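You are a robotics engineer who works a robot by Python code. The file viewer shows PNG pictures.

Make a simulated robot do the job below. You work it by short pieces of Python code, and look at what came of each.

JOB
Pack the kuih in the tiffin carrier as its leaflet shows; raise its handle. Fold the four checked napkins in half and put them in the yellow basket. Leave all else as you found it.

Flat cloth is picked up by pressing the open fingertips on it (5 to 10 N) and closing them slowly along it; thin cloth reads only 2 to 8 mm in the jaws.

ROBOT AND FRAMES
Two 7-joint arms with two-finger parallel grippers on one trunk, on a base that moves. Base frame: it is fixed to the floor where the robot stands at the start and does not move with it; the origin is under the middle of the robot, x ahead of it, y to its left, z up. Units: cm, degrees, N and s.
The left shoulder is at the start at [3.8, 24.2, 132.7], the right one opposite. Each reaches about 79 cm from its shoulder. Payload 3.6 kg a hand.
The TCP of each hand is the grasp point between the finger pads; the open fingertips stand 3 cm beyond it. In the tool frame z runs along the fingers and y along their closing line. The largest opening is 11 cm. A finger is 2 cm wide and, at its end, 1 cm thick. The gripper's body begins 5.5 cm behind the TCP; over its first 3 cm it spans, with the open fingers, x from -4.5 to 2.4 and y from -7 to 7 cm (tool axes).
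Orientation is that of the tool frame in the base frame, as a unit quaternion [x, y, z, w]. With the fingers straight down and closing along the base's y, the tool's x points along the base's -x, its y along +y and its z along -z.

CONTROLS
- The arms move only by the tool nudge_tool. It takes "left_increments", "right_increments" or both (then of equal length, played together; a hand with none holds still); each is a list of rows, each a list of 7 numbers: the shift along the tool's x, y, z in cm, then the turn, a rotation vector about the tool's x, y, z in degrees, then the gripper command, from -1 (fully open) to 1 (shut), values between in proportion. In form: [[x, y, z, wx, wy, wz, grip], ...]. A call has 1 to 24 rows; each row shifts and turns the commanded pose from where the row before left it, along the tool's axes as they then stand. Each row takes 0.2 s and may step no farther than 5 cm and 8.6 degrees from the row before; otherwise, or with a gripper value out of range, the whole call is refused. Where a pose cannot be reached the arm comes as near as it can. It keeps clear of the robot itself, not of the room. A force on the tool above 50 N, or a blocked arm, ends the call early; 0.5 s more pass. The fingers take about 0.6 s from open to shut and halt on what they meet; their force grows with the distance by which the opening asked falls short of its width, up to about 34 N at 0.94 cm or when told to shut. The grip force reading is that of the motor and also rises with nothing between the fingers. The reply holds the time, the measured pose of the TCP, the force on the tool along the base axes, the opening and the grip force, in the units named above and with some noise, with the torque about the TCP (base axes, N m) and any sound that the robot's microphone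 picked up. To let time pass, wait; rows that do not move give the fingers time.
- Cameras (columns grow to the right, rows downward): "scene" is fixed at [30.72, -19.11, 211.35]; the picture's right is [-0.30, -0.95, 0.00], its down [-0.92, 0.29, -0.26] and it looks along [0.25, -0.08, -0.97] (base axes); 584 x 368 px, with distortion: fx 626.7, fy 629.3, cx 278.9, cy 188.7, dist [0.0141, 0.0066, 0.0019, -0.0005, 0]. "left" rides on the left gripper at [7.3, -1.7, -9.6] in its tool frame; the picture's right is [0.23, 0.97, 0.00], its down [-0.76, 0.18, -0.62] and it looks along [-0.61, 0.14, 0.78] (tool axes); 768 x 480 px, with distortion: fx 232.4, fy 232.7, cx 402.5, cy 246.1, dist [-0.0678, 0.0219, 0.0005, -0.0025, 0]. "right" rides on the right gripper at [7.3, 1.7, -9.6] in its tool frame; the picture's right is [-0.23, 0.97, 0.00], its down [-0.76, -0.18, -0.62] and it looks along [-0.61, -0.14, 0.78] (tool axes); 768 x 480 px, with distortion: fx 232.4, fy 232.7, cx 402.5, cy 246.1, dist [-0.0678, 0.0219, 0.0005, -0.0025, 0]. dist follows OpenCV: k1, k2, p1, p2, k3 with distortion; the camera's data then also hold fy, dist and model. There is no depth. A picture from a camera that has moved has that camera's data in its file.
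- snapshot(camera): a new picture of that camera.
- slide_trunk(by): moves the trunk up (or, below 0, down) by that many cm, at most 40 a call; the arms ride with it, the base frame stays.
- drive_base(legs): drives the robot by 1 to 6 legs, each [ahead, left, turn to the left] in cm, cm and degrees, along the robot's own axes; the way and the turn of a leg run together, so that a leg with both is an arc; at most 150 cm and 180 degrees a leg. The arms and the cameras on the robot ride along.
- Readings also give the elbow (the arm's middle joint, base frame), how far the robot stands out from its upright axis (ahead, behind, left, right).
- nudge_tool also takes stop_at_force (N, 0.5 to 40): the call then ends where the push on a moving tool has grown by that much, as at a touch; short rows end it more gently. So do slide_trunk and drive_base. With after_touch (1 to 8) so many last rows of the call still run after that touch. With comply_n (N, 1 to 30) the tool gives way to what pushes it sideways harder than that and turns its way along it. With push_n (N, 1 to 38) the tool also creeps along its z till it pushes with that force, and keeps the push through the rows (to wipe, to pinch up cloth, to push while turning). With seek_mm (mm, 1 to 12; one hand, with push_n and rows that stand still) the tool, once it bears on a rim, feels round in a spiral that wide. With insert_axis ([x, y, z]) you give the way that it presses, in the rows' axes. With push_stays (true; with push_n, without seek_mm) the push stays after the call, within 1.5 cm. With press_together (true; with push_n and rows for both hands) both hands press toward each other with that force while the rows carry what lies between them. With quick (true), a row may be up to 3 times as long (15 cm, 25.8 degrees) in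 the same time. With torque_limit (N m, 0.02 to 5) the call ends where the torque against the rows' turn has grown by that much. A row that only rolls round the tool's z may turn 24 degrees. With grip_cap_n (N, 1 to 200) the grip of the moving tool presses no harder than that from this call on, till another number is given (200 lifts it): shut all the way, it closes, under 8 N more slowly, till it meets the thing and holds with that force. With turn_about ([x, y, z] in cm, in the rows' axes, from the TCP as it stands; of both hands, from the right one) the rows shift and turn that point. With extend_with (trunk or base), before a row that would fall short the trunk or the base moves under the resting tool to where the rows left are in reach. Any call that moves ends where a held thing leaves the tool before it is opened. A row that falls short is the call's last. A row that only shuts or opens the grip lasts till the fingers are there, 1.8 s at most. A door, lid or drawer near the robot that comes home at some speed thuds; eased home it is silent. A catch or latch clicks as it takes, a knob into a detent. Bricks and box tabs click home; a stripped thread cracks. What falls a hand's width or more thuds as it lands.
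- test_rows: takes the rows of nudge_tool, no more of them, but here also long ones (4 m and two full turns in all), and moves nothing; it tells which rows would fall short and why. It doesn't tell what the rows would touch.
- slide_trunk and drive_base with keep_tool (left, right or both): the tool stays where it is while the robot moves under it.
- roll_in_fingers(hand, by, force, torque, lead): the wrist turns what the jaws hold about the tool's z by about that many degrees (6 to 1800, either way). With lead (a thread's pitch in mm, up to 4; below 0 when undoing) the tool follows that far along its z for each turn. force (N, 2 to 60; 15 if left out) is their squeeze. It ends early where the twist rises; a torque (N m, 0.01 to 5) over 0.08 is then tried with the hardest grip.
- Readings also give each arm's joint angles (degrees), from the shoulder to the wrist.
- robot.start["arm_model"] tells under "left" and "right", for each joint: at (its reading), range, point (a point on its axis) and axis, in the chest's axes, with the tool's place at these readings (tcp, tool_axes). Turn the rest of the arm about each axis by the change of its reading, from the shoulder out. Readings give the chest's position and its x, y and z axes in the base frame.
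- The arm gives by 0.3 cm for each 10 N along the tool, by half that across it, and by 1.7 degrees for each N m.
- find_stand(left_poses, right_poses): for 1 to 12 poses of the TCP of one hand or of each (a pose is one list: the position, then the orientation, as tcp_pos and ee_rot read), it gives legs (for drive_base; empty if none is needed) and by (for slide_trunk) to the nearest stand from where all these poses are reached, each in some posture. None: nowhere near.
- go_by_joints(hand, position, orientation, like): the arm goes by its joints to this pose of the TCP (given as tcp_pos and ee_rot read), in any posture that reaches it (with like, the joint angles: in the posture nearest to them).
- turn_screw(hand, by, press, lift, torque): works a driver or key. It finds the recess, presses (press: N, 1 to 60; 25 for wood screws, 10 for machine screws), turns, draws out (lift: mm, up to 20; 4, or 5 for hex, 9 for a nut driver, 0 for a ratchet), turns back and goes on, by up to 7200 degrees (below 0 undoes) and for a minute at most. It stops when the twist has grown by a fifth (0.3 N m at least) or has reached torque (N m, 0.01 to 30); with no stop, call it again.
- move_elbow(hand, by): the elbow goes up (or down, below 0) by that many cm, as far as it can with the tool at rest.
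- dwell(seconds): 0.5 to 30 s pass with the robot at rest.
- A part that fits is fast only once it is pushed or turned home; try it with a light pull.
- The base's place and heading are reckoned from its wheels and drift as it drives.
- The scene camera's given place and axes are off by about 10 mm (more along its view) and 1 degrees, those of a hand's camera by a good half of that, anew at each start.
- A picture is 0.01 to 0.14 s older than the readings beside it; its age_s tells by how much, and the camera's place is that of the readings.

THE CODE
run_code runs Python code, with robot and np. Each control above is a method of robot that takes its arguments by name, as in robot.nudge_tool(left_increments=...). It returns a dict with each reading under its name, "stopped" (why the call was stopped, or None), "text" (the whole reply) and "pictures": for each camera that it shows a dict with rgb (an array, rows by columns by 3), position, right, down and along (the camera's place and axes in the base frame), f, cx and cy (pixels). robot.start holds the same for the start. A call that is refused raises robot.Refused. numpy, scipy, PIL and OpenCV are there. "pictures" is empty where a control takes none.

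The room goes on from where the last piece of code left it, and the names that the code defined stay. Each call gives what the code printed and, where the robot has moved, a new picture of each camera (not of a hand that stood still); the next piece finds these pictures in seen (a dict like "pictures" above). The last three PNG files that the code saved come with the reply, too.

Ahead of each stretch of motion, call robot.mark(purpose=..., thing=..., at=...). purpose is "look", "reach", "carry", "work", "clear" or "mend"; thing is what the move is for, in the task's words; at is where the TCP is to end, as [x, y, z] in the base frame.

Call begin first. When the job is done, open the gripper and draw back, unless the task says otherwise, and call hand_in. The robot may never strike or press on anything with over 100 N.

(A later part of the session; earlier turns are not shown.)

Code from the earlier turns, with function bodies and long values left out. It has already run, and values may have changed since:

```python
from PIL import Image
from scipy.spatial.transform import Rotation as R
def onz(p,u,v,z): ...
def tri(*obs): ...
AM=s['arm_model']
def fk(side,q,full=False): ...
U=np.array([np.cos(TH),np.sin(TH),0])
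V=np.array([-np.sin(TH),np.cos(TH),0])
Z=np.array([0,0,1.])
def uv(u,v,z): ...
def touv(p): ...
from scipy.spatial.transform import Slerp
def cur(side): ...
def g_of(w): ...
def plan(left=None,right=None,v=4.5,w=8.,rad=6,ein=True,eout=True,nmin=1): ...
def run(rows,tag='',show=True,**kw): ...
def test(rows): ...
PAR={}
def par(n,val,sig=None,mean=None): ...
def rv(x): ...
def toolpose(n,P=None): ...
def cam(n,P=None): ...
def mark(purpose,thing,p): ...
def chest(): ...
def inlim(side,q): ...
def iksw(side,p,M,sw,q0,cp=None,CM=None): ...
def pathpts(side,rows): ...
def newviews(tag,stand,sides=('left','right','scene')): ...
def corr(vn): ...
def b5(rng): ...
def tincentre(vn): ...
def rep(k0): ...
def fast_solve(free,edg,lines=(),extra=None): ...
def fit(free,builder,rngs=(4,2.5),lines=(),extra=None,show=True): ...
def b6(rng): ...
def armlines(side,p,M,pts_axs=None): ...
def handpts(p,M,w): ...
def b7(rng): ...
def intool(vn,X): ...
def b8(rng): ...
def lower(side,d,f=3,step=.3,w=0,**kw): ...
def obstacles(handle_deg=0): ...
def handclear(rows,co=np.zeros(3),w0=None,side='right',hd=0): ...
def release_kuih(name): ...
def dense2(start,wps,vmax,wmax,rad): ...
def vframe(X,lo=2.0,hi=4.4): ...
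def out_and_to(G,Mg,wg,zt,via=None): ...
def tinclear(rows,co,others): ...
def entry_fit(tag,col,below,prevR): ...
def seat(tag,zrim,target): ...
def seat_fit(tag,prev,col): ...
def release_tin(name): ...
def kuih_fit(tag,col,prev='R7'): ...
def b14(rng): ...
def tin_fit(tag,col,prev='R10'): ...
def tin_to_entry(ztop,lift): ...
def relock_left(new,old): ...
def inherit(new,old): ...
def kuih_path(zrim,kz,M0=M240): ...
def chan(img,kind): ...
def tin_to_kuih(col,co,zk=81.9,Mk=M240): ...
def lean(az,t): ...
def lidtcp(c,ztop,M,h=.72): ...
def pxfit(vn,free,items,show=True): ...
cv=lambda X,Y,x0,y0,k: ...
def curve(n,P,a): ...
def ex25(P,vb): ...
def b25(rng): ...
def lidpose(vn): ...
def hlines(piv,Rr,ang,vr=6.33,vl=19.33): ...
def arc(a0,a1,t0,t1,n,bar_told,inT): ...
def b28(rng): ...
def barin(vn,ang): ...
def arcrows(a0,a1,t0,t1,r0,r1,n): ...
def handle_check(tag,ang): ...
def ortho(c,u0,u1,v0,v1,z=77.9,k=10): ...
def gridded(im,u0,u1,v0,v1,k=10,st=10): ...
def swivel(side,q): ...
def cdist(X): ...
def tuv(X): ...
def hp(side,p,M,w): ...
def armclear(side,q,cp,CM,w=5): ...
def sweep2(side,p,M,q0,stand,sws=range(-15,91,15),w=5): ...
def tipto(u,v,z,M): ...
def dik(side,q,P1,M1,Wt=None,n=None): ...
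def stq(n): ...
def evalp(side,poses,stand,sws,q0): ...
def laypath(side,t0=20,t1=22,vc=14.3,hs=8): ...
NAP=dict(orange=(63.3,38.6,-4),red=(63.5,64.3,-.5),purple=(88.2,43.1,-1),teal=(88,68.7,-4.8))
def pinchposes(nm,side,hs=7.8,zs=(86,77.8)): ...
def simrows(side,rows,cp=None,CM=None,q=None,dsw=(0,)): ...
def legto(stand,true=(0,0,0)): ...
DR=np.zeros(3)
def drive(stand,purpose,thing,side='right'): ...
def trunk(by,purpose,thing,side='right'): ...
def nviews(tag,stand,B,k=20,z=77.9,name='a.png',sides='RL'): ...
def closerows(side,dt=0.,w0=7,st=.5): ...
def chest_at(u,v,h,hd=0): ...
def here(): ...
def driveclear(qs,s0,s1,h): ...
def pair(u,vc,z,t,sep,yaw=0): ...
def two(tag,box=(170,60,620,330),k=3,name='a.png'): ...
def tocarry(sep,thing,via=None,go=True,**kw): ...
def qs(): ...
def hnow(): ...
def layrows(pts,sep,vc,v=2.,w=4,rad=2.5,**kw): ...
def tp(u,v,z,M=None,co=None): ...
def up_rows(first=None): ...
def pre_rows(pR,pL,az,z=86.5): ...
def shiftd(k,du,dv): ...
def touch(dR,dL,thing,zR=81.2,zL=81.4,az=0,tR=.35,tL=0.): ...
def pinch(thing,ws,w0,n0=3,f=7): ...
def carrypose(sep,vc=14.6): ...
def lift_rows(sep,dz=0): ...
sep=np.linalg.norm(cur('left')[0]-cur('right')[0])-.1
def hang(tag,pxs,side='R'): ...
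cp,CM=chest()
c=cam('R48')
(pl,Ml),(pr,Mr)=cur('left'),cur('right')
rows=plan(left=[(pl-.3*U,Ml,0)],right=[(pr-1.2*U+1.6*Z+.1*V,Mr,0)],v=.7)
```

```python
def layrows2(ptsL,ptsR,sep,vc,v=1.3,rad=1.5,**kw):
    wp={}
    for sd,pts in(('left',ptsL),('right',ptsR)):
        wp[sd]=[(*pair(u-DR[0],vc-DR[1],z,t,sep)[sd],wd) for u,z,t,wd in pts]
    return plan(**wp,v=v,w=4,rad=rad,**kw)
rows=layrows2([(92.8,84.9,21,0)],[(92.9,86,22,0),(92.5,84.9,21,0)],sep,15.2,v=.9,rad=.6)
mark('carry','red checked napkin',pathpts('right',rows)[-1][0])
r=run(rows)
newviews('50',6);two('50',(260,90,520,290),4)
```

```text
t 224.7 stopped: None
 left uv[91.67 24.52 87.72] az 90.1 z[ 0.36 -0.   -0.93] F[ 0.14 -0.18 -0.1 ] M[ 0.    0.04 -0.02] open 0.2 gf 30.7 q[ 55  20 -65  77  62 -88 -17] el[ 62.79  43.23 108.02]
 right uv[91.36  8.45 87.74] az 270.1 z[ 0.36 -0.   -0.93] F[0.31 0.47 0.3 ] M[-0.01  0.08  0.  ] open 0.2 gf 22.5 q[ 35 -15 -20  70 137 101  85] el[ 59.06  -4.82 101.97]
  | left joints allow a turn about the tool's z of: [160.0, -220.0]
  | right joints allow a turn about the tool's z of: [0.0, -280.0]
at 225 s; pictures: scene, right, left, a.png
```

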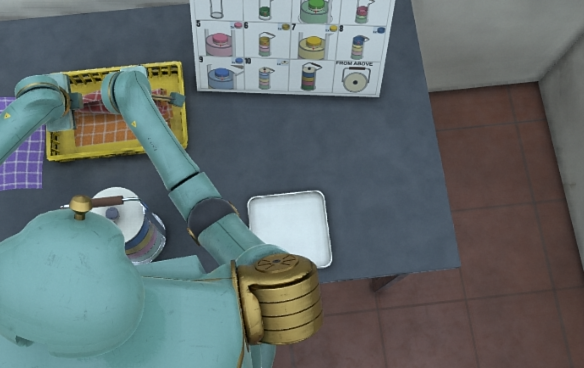

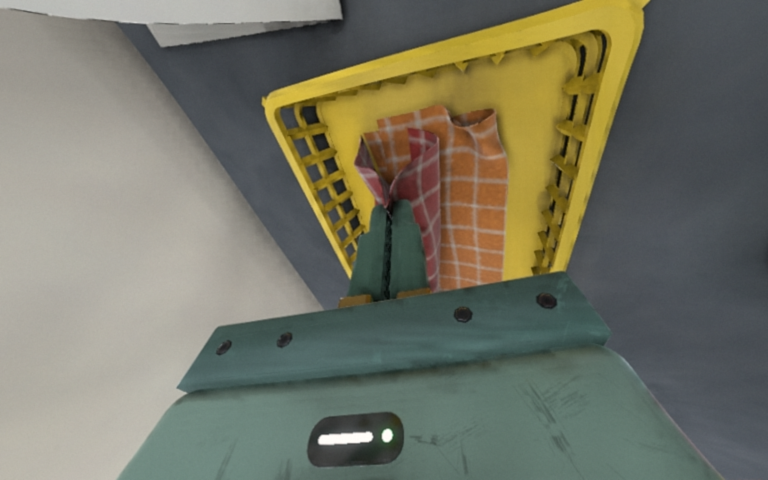

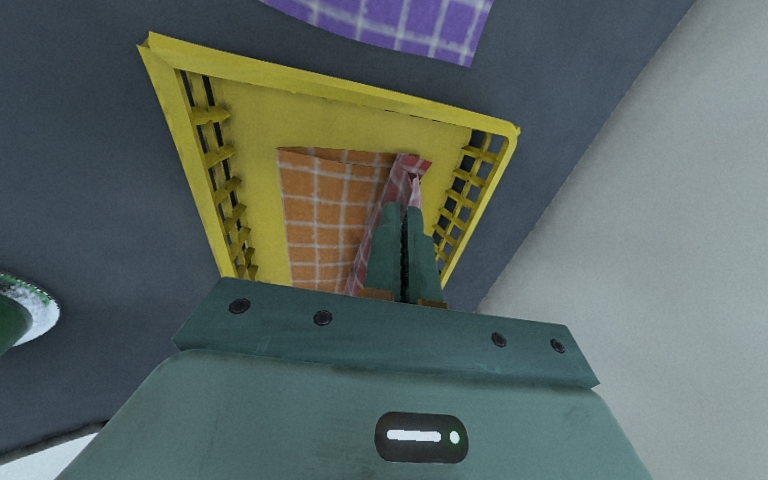

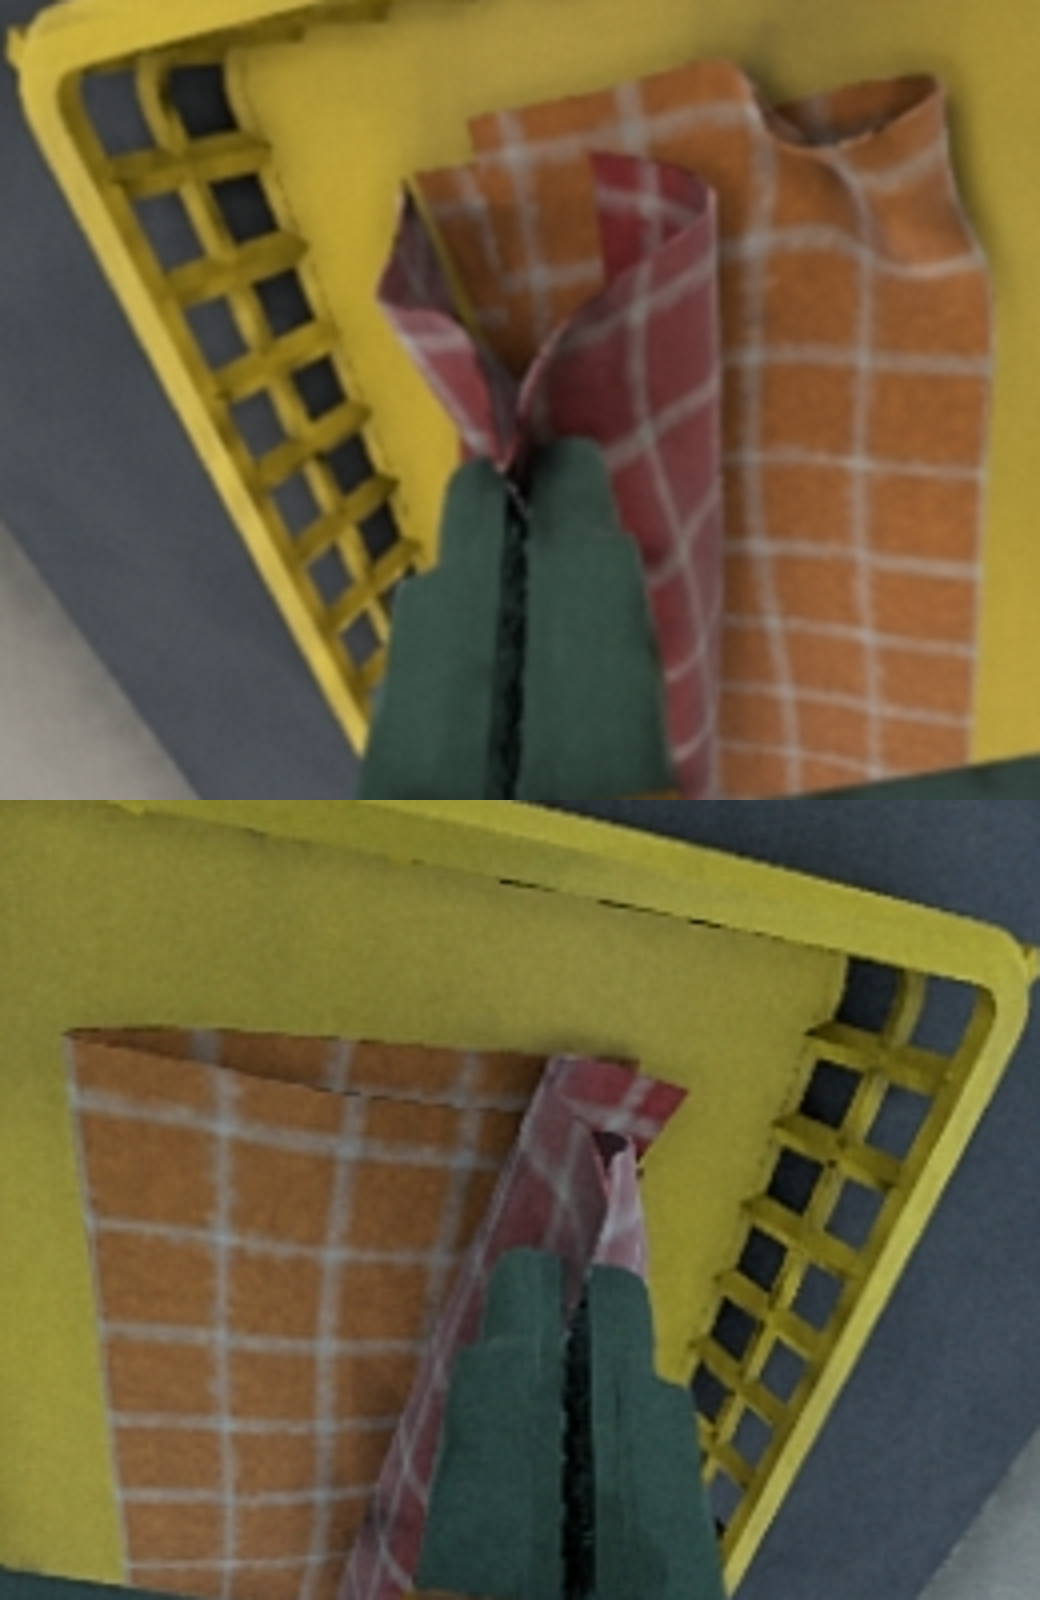

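```python
rows=layrows2([(88.9,81.9,15,0),(86.7,80.2,11,0)],[(88.3,82.1,15,0),(86.2,80.3,11,0)],sep,15.2,v=1.2,rad=1.5)
test(rows);simrows('right',rows)
mark('carry','red checked napkin',pathpts('right',rows)[-1][0])
r=run(rows)
newviews('51',6);two('51',(260,90,520,290),4)
c=cam('R51');print('near rim',[touv(onz(c,x,220,82.5)) for x in(430,440,450,460,470)])
```

```text
8 rows: every row is in reach
right clear (np.float64(1.5), 8, array([7.6, 1.5, 8.1])) margin 8 sw [ 0. -0. -0. -0. -1. -1. -1. -1. -1. -1.] q end [ 29. -14. -21.  71. 137. 108.  83.]
t 227.0 stopped: None
 left uv[86.08 24.56 83.1 ] az 89.6 z[ 0.19  0.01 -0.98] F[ 0.04 -0.2  -0.2 ] M[-0.01 -0.02  0.  ] open 0.2 gf 30.5 q[ 50  21 -67  78  69 -93 -15] el[ 61.21  43.52 106.32]
 right uv[85.63  8.47 83.19] az 269.6 z[ 0.19 -0.   -0.98] F[0.41 0.49 1.  ] M[-0.01  0.08  0.01] open 0.2 gf 22.8 q[ 31 -12 -26  71 141 109  86] el[ 57.24  -6.51 100.3 ]
  | left joints allow a turn about the tool's z of: [160.0, -220.0]
  | right joints allow a turn about the tool's z of: [0.0, -270.0]
near rim [array([83.63,  6.3 , 82.5 ]), array([83.13,  6.36, 82.5 ]), array([82.64,  6.41, 82.5 ]), array([82.15,  6.47, 82.5 ]), array([81.67,  6.52, 82.5 ])]
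at 227 s; pictures: scene, right, left, a.png
```

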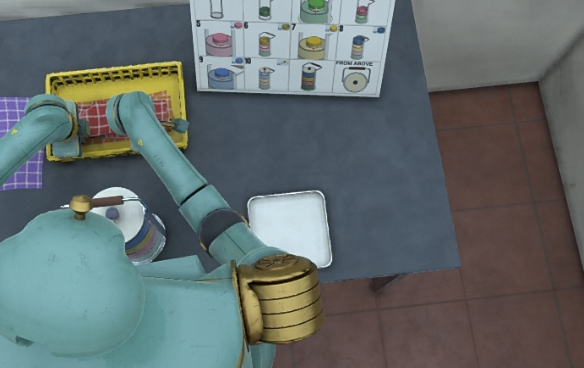

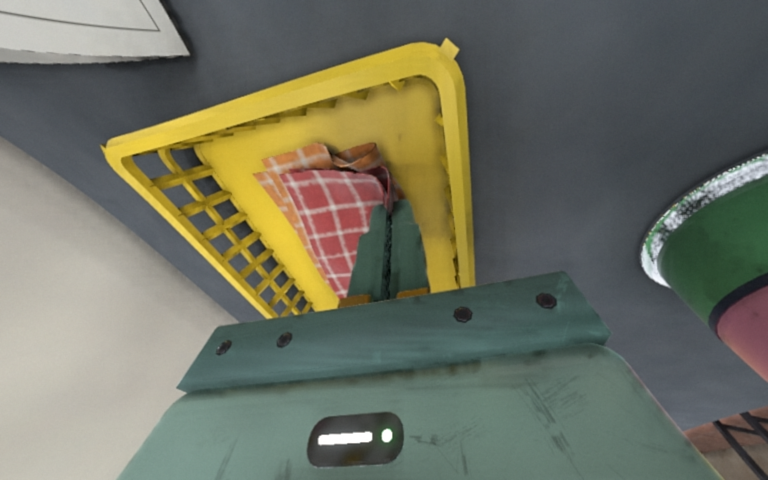

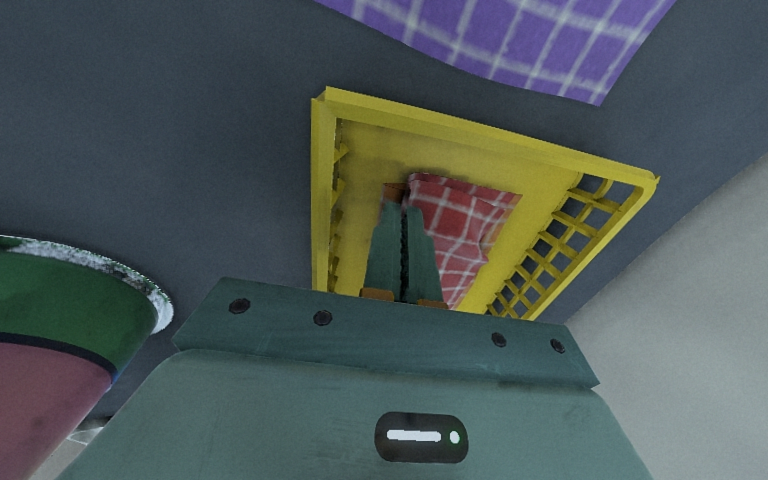

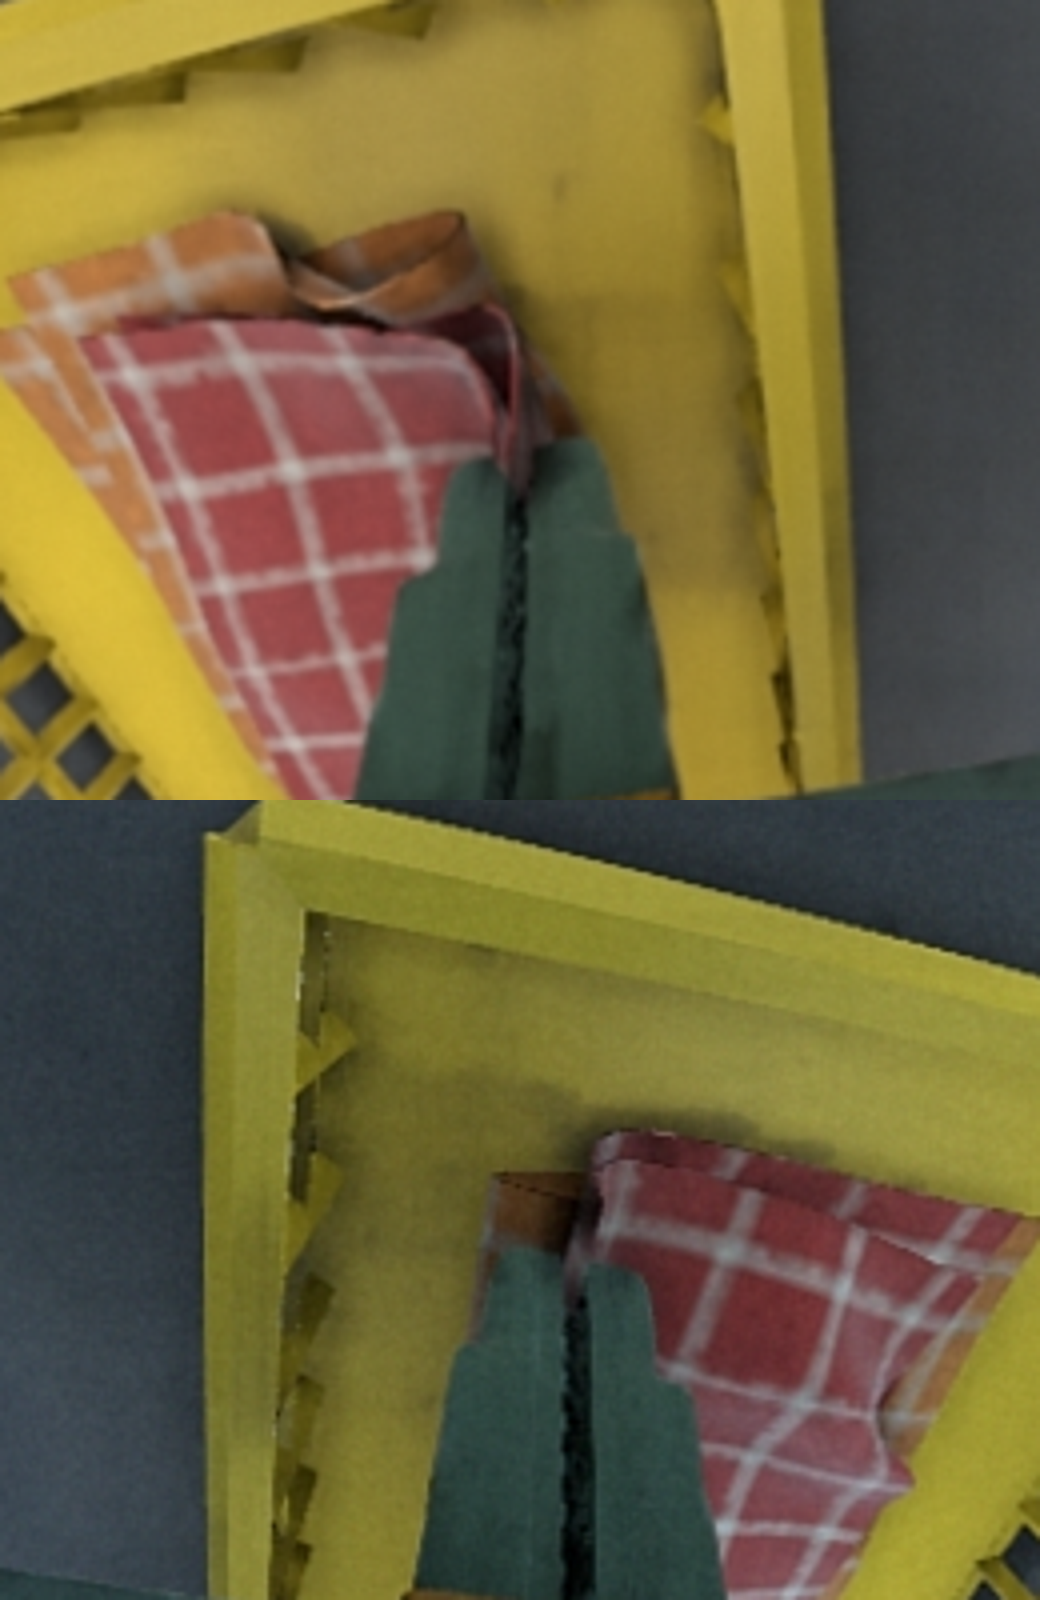

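```python
mark('clear','red checked napkin',cur('right')[0]+9*Z)
r=run({sd:[[0,0,0,0,0,0,g_of(2.2)]] for sd in('left','right')},show=False)
rows=layrows2([(86.3,83,11,2.2),(88.8,89,15,3.5)],[(85.9,83.1,11,2.2),(88.8,89,15,3.5)],sep,15.0,v=1.6,rad=1.5)
simrows('right',rows)
r=run(rows)
def stackviews(tag,stand,z=78.7):
    newviews(tag,stand);two(tag,(270,60,550,300),4)
    B=(78,106,-4,34)
    Image.fromarray(np.hstack([gridded(ortho(cam(n+tag),*B,z=z,k=20),*B,k=20,st=5) for n in'RL'])).save('b.png')
stackviews('52',6)
```

```text
right clear (np.float64(2.1), 0, array([8.4, 2.1, 8.1])) margin 11 sw [ 4.  5.  6.  7.  9. 10. 11. 11. 12. 12.] q end [ 37.  -9. -29.  80. 137. 124.  80.]
t 229.9 stopped: None
 left uv[87.91 24.29 91.92] az 90.1 z[ 0.26 -0.   -0.97] F[ 0.12 -0.08 -0.3 ] M[0.02 0.   0.  ] open 3.51 gf 0.1 q[  57   24  -64   88   76 -104   -7] el[ 62.81  45.16 109.19]
 right uv[87.93  8.27 91.89] az 270.0 z[ 0.26  0.01 -0.97] F[0.49 0.1  0.  ] M[0.   0.08 0.  ] open 3.45 gf 0.1 q[ 37  -9 -29  81 137 124  80] el[ 60.23  -7.66 101.9 ]
  | left joints allow a turn about the tool's z of: [170.0, -210.0]
  | right joints allow a turn about the tool's z of: [30.0, -270.0]
at 230 s; pictures: scene, right, left, a.png, b.png
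```

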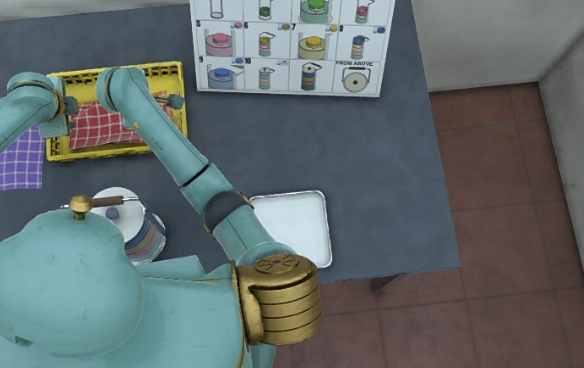

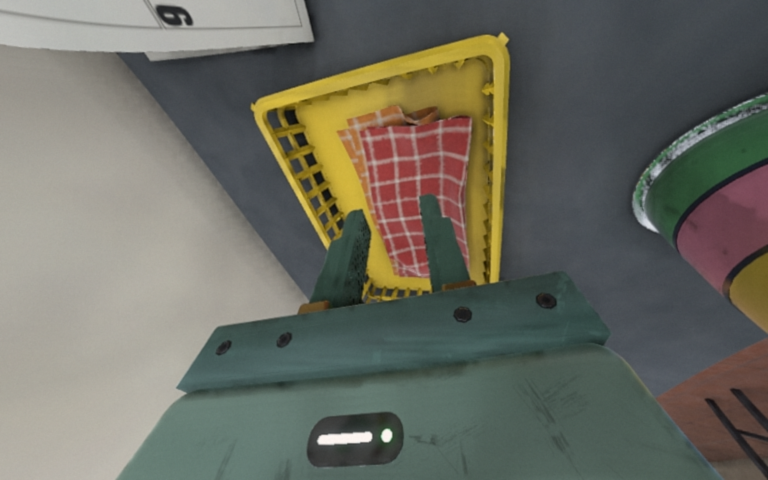

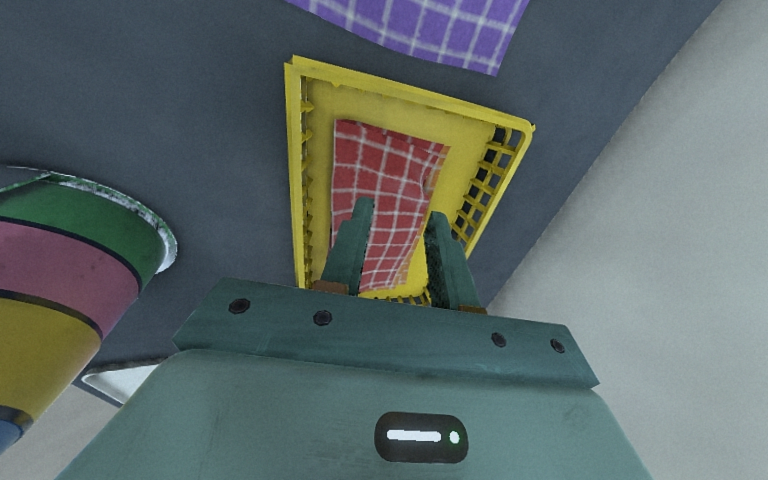

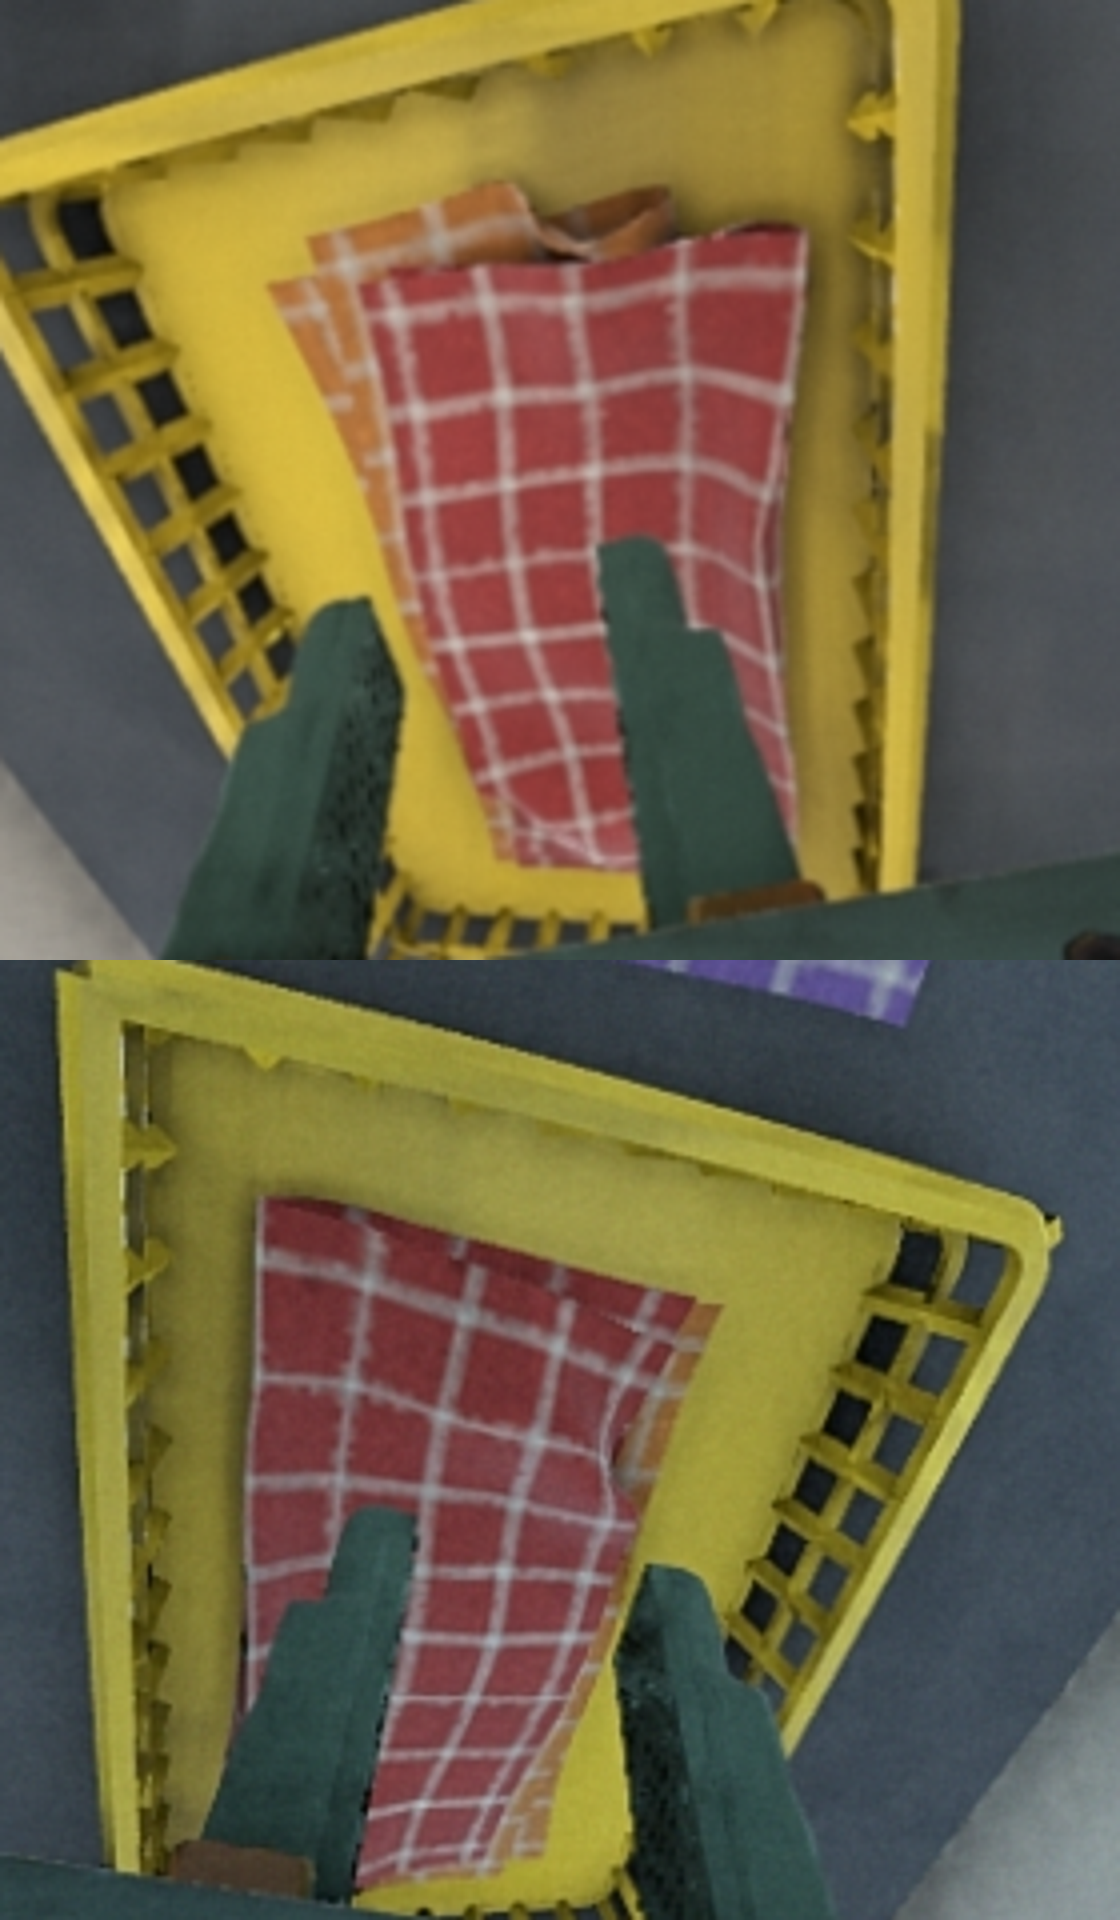

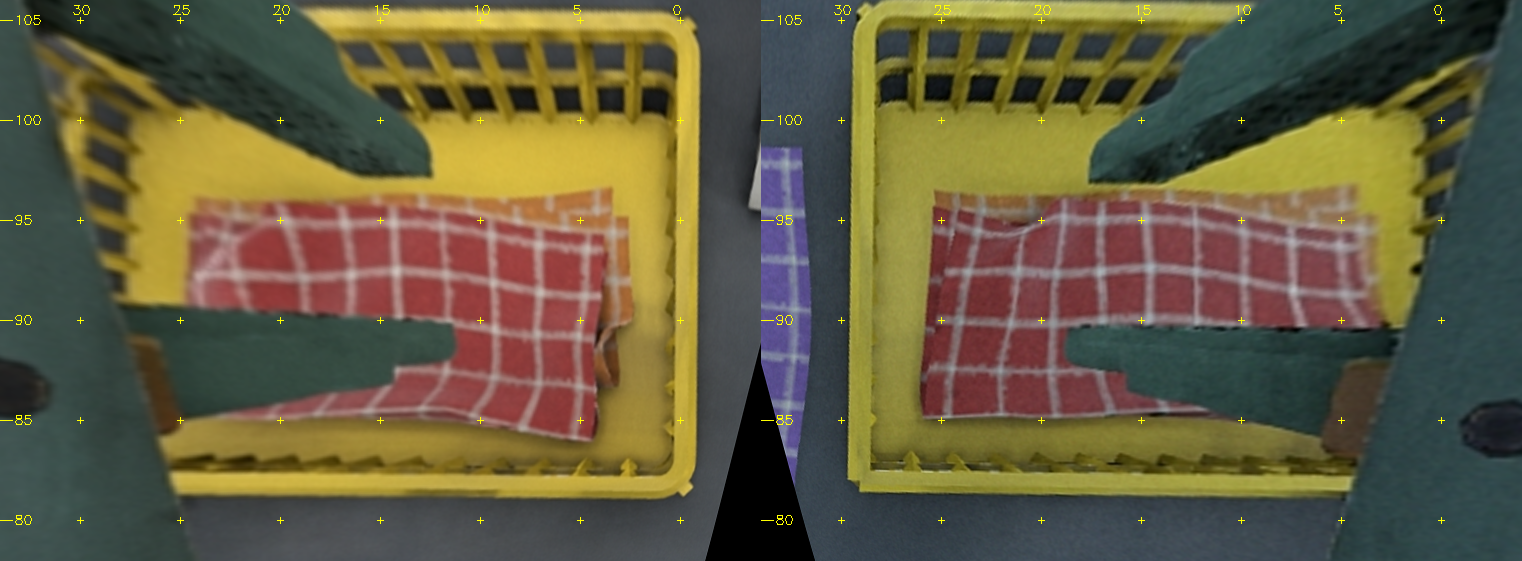

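```python
print('leg foot',[touv(onz(cam('R32'),521,171,0))],tri((cam('R32'),521,171),(cam('L0'),514,201)))
def chest_at(u,v,h,hd=0):
    pit=np.interp(h,[-20,-14,-6,0,8],[11.5,8.2,4.9,2.9,1.3]);Q=rv([0,0,-11.2+hd])
    return uv(u,v,132.7+h)+Q@np.array([.61*pit,0,0]),Q@rv([0,pit,0])
NAP['purple']=(88.2,43.1,-1);NAP['teal']=(88.1,69.2,-5)
qC={'right':np.array([82,-12,-25,48,145,133,71.]),'left':np.array([89,10,-55,57,94,-121,-15.])}
def simdown(nm,st_,hs=8.5):
    cp,CM=chest_at(*st_);out=[]
    for sd in('right','left'):
        q=qC[sd];P0,M0=fk(sd,q);cl=99;mg=99
        pre,fin=pinchposes(nm,sd,hs,zs=(83,77.8))
        P1,M1=CM.T@(pre[0]-cp),CM.T@pre[1];sl=Slerp([0,1],R.from_matrix([M0,M1]))
        for P_,M_ in [(P0+(P1-P0)*f,sl(f).as_matrix()) for f in np.linspace(0,1,8)]+[(CM.T@(fin[0]-cp),CM.T@fin[1])]:
            q=dik(sd,q,P_,M_);cl=min(cl,*armclear(sd,q,cp,CM)[0]);mg=min(mg,inlim(sd,q))
        out.append('%s cl %.1f mg %.0f sw %.0f q4 %.0f'%(sd,cl,mg,swivel(sd,q)[0],q[3]))
    rel=rv([0,0,-st_[3]])@np.array([52.8-st_[0],76.2-st_[1],0])
    print(nm,st_,out,'leg at',np.round(rel[:2],1))
for st_ in[(31,52,-15,-3),(31,54,-15,-5),(31,52,-15,0),(30,54,-16,-3),(33,50,-12,-3)]: simdown('purple',st_)
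for st_ in[(31,52,-16,9),(30,55,-16,8),(29,58,-17,6),(28.5,60,-18,3),(32,52,-15,10)]: simdown('teal',st_)
```

```text
leg foot [array([55.19, 77.64,  0.  ])] (array([68.93, 64.94,  1.33]), [0.08, 0.08])
purple (31, 52, -15, -3) ['right cl 0.4 mg 11 sw 18 q4 62', 'left cl 34.7 mg 21 sw 58 q4 48'] leg at [20.5 25.3]
purple (31, 54, -15, -5) ['right cl 1.8 mg 11 sw 18 q4 59', 'left cl 34.7 mg 21 sw 58 q4 47'] leg at [19.8 24. ]
purple (31, 52, -15, 0) ['right cl -0.5 mg 11 sw 20 q4 67', 'left cl 34.7 mg 15 sw 58 q4 39'] leg at [21.8 24.2]
purple (30, 54, -16, -3) ['right cl 1.2 mg 11 sw 19 q4 61', 'left cl 34.7 mg 16 sw 58 q4 40'] leg at [21.6 23.4]
purple (33, 50, -12, -3) ['right cl 0.1 mg 11 sw 15 q4 61', 'left cl 34.7 mg 25 sw 58 q4 52'] leg at [18.4 27.2]
teal (31, 52, -16, 9) ['right cl 12.2 mg 5 sw 9 q4 47', 'left cl 56.3 mg 33 sw 57 q4 51'] leg at [25.3 20.5]
teal (30, 55, -16, 8) ['right cl 14.8 mg 7 sw 10 q4 49', 'left cl 57.9 mg 33 sw 57 q4 48'] leg at [25.5 17.8]
teal (29, 58, -17, 6) ['right cl 17.0 mg 9 sw 12 q4 51', 'left cl 58.2 mg 32 sw 57 q4 50'] leg at [25.6 15.6]
teal (28.5, 60, -18, 3) ['right cl 18.1 mg 8 sw 13 q4 49', 'left cl 57.7 mg 33 sw 57 q4 56'] leg at [25.1 14.9]
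teal (32, 52, -15, 10) ['right cl 12.1 mg 6 sw 8 q4 50', 'left cl 57.5 mg 33 sw 57 q4 51'] leg at [24.7 20.2]
at 230 s; pictures: none, as the robot has not moved
```

```python
def legclear(u,v,hd):
    rel=np.abs(rv([0,0,-hd])@np.array([53.2-u,76.0-v,0]))[:2]
    d=np.maximum(rel-np.array([21.5-14,29-14]),0);return np.hypot(*d)-14
res=[]
for u in(26,28,30,32):
  for v in(55,58,61,64):
    for hd in(-6,-10,-14,-18):
      for h in(-14,-18,-22):
        lc=legclear(u,v,hd)
        if lc<3.5: continue
        cp,CM=chest_at(u,v,h,hd);Ds=[]
        for sd in('right','left'):
            p,M=pinchposes('purple',sd,8.5)[1];Ds.append(np.linalg.norm(CM.T@(p-19*M[:,2]-cp)-np.array(AM[sd]['point'][1])))
        if max(Ds)>58.3: continue
        p,M=pinchposes('purple','right',8.5)[1];q=iksw('right',p,M,18,np.array([50,0,-20,55,150,110,80.]),cp,CM)
        if q is None: continue
        res.append((round(min(armclear('right',q,cp,CM)[0]),1),(u,v,h,hd),np.round(Ds,1),round(lc,1)))
for x in sorted(res,key=lambda x:-x[0])[:16]: print(x)
```

```text
(np.float64(4.9), (28, 55, -18, -6), array([56.4, 58.1]), np.float64(3.6))
(np.float64(4.3), (28, 55, -22, -6), array([54.9, 56.6]), np.float64(3.6))
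at 230 s; pictures: none, as the robot has not moved
```

```python
res=[]
for u in(24,25,26,27,28,29):
  for v in(53,55,57,59,62):
    for hd in(-4,-7,-10,-13):
      for h in(-18,-20,-22):
        lc=legclear(u,v,hd)
        if lc<3.8: continue
        cp,CM=chest_at(u,v,h,hd);Ds=[]
        for sd in('right','left'):
            p,M=pinchposes('purple',sd,8.5)[1];Ds.append(np.linalg.norm(CM.T@(p-19*M[:,2]-cp)-np.array(AM[sd]['point'][1])))
        if max(Ds)>58.4: continue
        p,M=pinchposes('purple','right',8.5)[1];q=iksw('right',p,M,18,np.array([50,0,-20,55,150,110,80.]),cp,CM)
        if q is None: continue
        res.append((round(float(min(armclear('right',q,cp,CM)[0])),1),(u,v,h,hd),np.round(Ds,1),round(float(lc),1)))
for x in sorted(res,key=lambda x:-x[0])[:12]: print(x)
for st_ in[(27,56,-20,-7),(27,55,-20,-7),(26,57,-22,-7)]: simdown('purple',st_)
```

```text
(5.6, (27, 55, -20, -10), array([58. , 56.2]), 3.9)
(5.5, (26, 55, -20, -7), array([57.7, 58.3]), 5.3)
(5.4, (27, 55, -22, -10), array([57.6, 55.7]), 3.9)
(5.3, (26, 55, -22, -7), array([57.3, 57.9]), 5.3)
(5.0, (27, 55, -20, -7), array([56.7, 57.5]), 4.3)
(4.8, (27, 53, -20, -10), array([58.2, 55.3]), 4.8)
(4.8, (27, 55, -22, -7), array([56.3, 57.1]), 4.3)
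(4.8, (28, 53, -18, -10), array([58.4, 55.5]), 3.9)
(4.7, (27, 53, -18, -7), array([58. , 57.7]), 5.2)
(4.6, (26, 53, -20, -7), array([57.9, 57.5]), 6.1)
(4.5, (27, 53, -22, -10), array([57.8, 54.8]), 4.8)
(4.4, (26, 53, -22, -7), array([57.5, 57.1]), 6.1)
purple (27, 56, -20, -7) ['right cl 3.4 mg 11 sw 20 q4 51', 'left cl 34.7 mg 20 sw 59 q4 43'] leg at [23.1 23.2]
purple (27, 55, -20, -7) ['right cl 3.0 mg 11 sw 20 q4 51', 'left cl 34.7 mg 22 sw 59 q4 46'] leg at [23.  24.2]
purple (26, 57, -22, -7) ['right cl 4.2 mg 11 sw 21 q4 48', 'left cl 34.7 mg 16 sw 59 q4 36'] leg at [24.3 22.3]
at 230 s; pictures: none, as the robot has not moved
```

```python
rows=up_rows();simrows('right',rows)
mark('clear','red checked napkin',pathpts('right',rows)[-1][0])
r=run(rows,show=False);newviews('53',6)
SP=(27,55.5,-8);dc=driveclear(qs(),here(),SP,hnow());print(dc)
if not r['stopped'] and min(v[0] for v in dc.values())>4:
    r=drive(SP,'reach','purple checked napkin')
par('d7',PAR['d6'],[1,1,1]);newviews('54',7)
B=(70,108,22,88)
Image.fromarray(np.hstack([gridded(ortho(cam(n),*B,k=12),*B,k=12,st=5) for n in('R54','L54')])).save('a.png')
print(touv(corr('R54')),touv(corr('L54')),here())
```

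```text
right clear (np.float64(4.4), 0, array([ 8.7,  4.4, 10.2])) margin 11 sw [11. 15. 20. 22. 22. 21.] q end [ 81. -12. -23.  51. 141. 136.  68.]
{'left': (17.5, 0.0, array([17.5, 19.7, 31.4]), array([ 71.,  37., 125.])), 'right': (7.2, 0.57, array([ 7.2,  7.9, 26.3]), array([ 65.,  16., 122.]))}
leg [-11.2, 47.3, -11.1]
t 236.4 stopped: None
 left uv[ 92.09  58.31 117.83] az 79.6 z[ 0.34 -0.07 -0.94] F[-0.02  0.1  -0.2 ] M[-0.02 -0.   -0.01] open 5.51 gf 0.0 q[  89    9  -56   57   95 -121  -14] el[ 65.66  77.72 125.1 ]
 right uv[ 89.15  42.48 117.83] az 259.6 z[ 0.34 -0.07 -0.94] F[ 0.22 -0.06  0.2 ] M[0.03 0.06 0.  ] open 5.37 gf 0.1 q[ 81 -12 -23  52 140 137  67] el[ 59.12  34.55 121.6 ]
base [26.33 55.63  0.  ] -7.5
[ 0.15 -1.31  0.  ] [ 0.3  -1.28 -0.15] [26.38 54.33 -7.6 ]
at 236 s; pictures: scene, right, left, a.png
```

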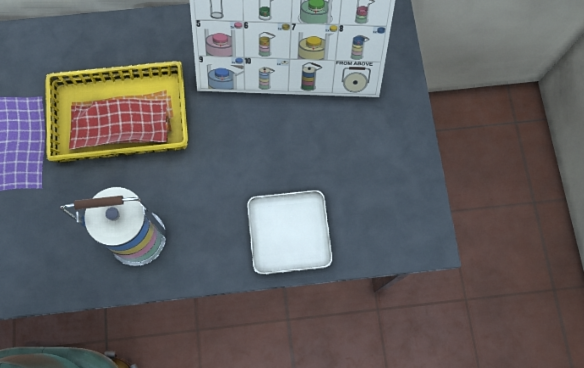

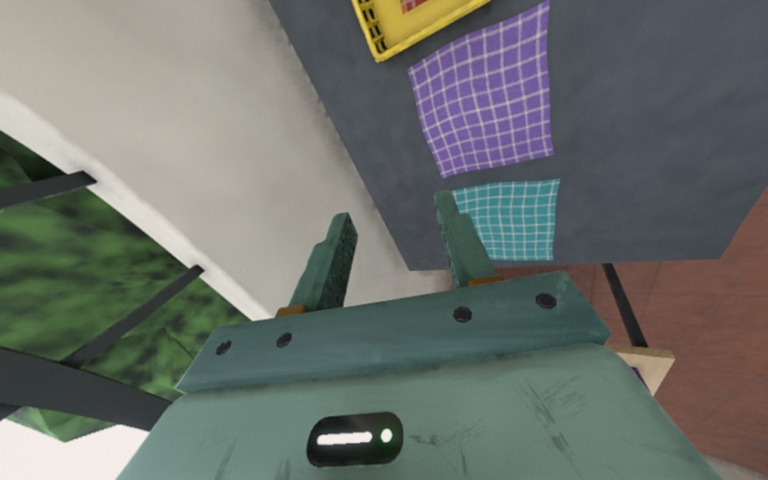

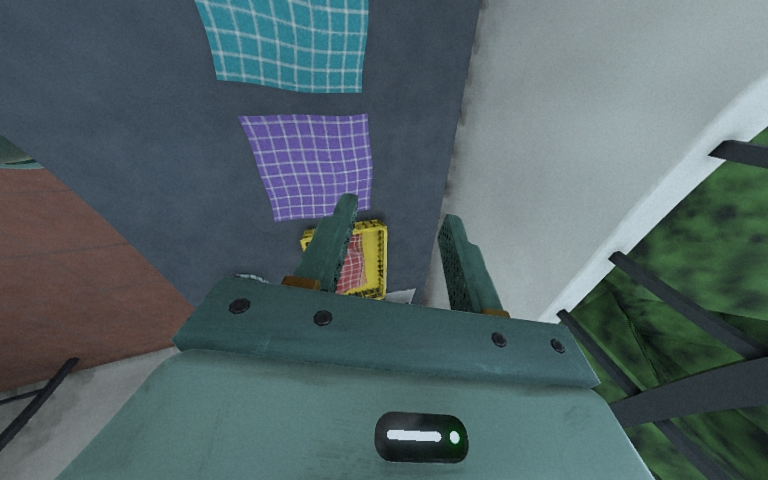

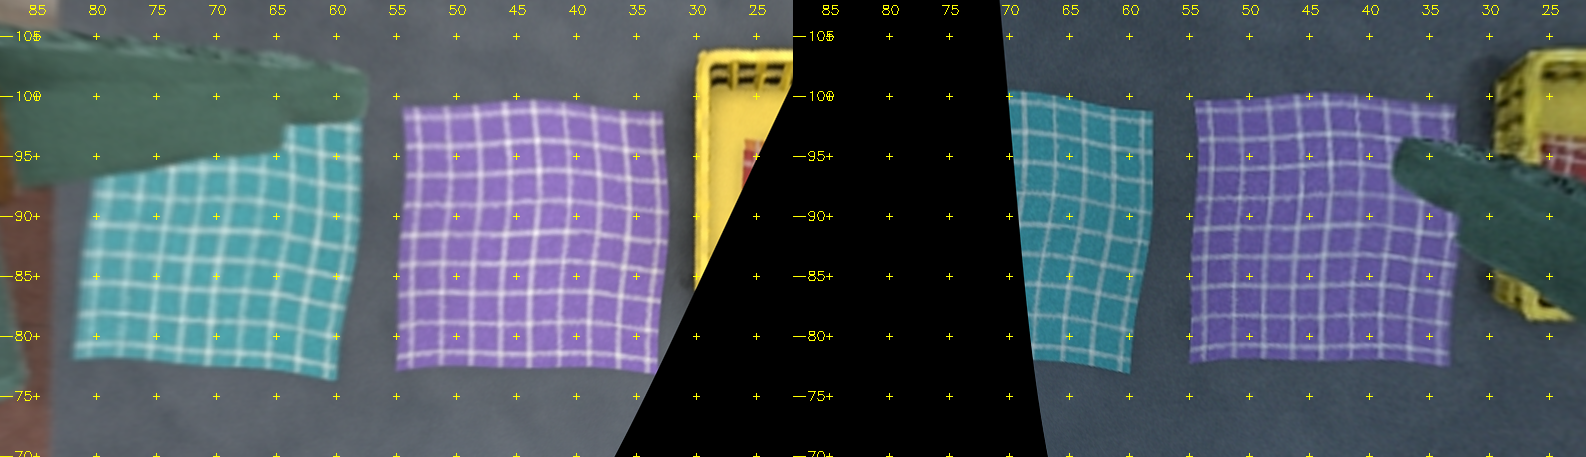

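```python
shiftd('d7',0,-.5);DR[:]=[0.1,-1.8,-0.1]
r=trunk(-13,'reach','purple checked napkin')
def simtrue(side,rows):
    cp,CM=chest();off=DR[0]*U+DR[1]*V;q=qs()[side];o=[]
    for p,M in pathpts(side,rows):
        q=dik(side,q,CM.T@(p-cp),CM.T@M);c,E=armclear(side,q,cp+off,CM);o.append((round(float(min(c)),1),round(swivel(side,q)[0])))
    print(side,o,'q end',np.round(q),'elbow',np.round(E,1))
rows=pre_rows((88.0,34.3),(88.15,51.8),-.5,z=80.8)
test(rows);simtrue('right',rows);simtrue('left',rows)
```

```text
t 238.6 stopped: None
 left uv[ 92.01  58.38 104.94] az 79.6 z[ 0.34 -0.07 -0.94] F[-0.14  0.18 -0.5 ] M[-0.02 -0.04 -0.02] open 5.51 gf 0.0 q[  96   16  -61   73  104 -125   -2] el[ 69.48  80.95 111.69]
 right uv[ 89.12  42.57 104.93] az 259.5 z[ 0.34 -0.07 -0.94] F[ 0.02  0.41 -0.3 ] M[-0.04 -0.01 -0.01] open 5.37 gf 0.2 q[ 77 -24  -4  68  95 158  37] el[ 60.9   39.59 104.18]
chest [  7.03  -0.93 113.7 ] pitch 11.303146724875685 [69.0, 33.0, 38.0, 31.0]
8 rows: every row is in reach
right [(12.6, -2), (12.5, -3), (12.3, -5), (12.1, -7), (11.8, -9), (11.5, -12), (10.9, -14), (10.2, -16), (9.9, -16)] q end [ 65. -18.  10.  46. 119. 123.  46.] elbow [59.1 34.3 98. ]
left [(40.4, 67), (39.9, 67), (39.1, 67), (38.1, 67), (37.1, 67), (36.3, 66), (35.6, 66), (35.0, 65), (34.8, 65)] q end [  78.    2.  -67.   48.   93. -108.   -8.] elbow [ 67.1  71.5 101.8]
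at 239 s; pictures: scene, right, left
```

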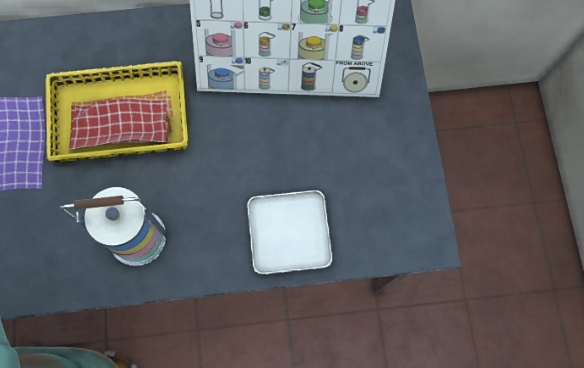

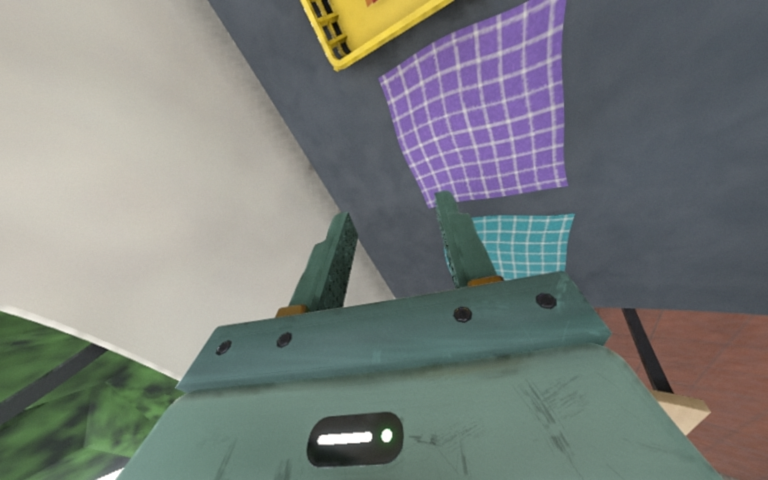

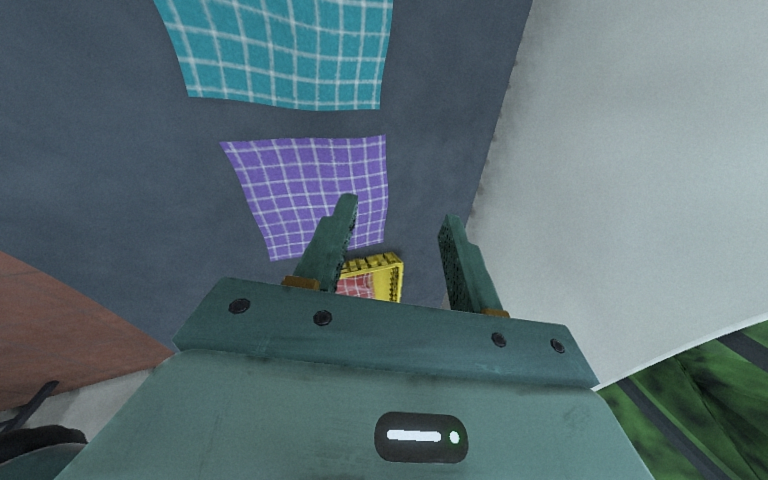

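```python
rows=pre_rows((87.9,34.3),(88.1,51.8),-.5,z=85.5)
mark('reach','purple checked napkin',pathpts('right',rows)[-1][0])
r=run(rows)
cp,CM=chest();print(armclear('right',qs()['right'],cp+DR[0]*U+DR[1]*V,CM),swivel('right',qs()['right'])[0])
nviews('55',7,(72,104,26,60),k=24)
```

```text
t 241.0 stopped: None
 left uv[88.11 53.66 85.4 ] az 89.6 z[ 0.  0. -1.] F[ 0.06  0.22 -0.2 ] M[-0.02  0.02 -0.01] open 5.51 gf 0.1 q[  81    4  -67   53  100 -116   -1] el[ 67.84  74.39 103.72]
 right uv[87.87 36.14 85.45] az 269.8 z[-0. -0. -1.] F[-0.04  0.71  0.2 ] M[-0.08  0.    0.  ] open 5.37 gf 0.0 q[ 67 -14   0  52 119 138  40] el[59.58 34.86 98.5 ]
  | left joints allow a turn about the tool's z of: [170.0, -180.0]
  | right joints allow a turn about the tool's z of: [130.0, -230.0]
((np.float64(8.51928538009156), np.float64(9.01107873100156), np.float64(17.495752319561902)), array([59.7 , 33.04, 98.48])) -6.09015920086511
at 241 s; pictures: scene, right, left, a.png
```

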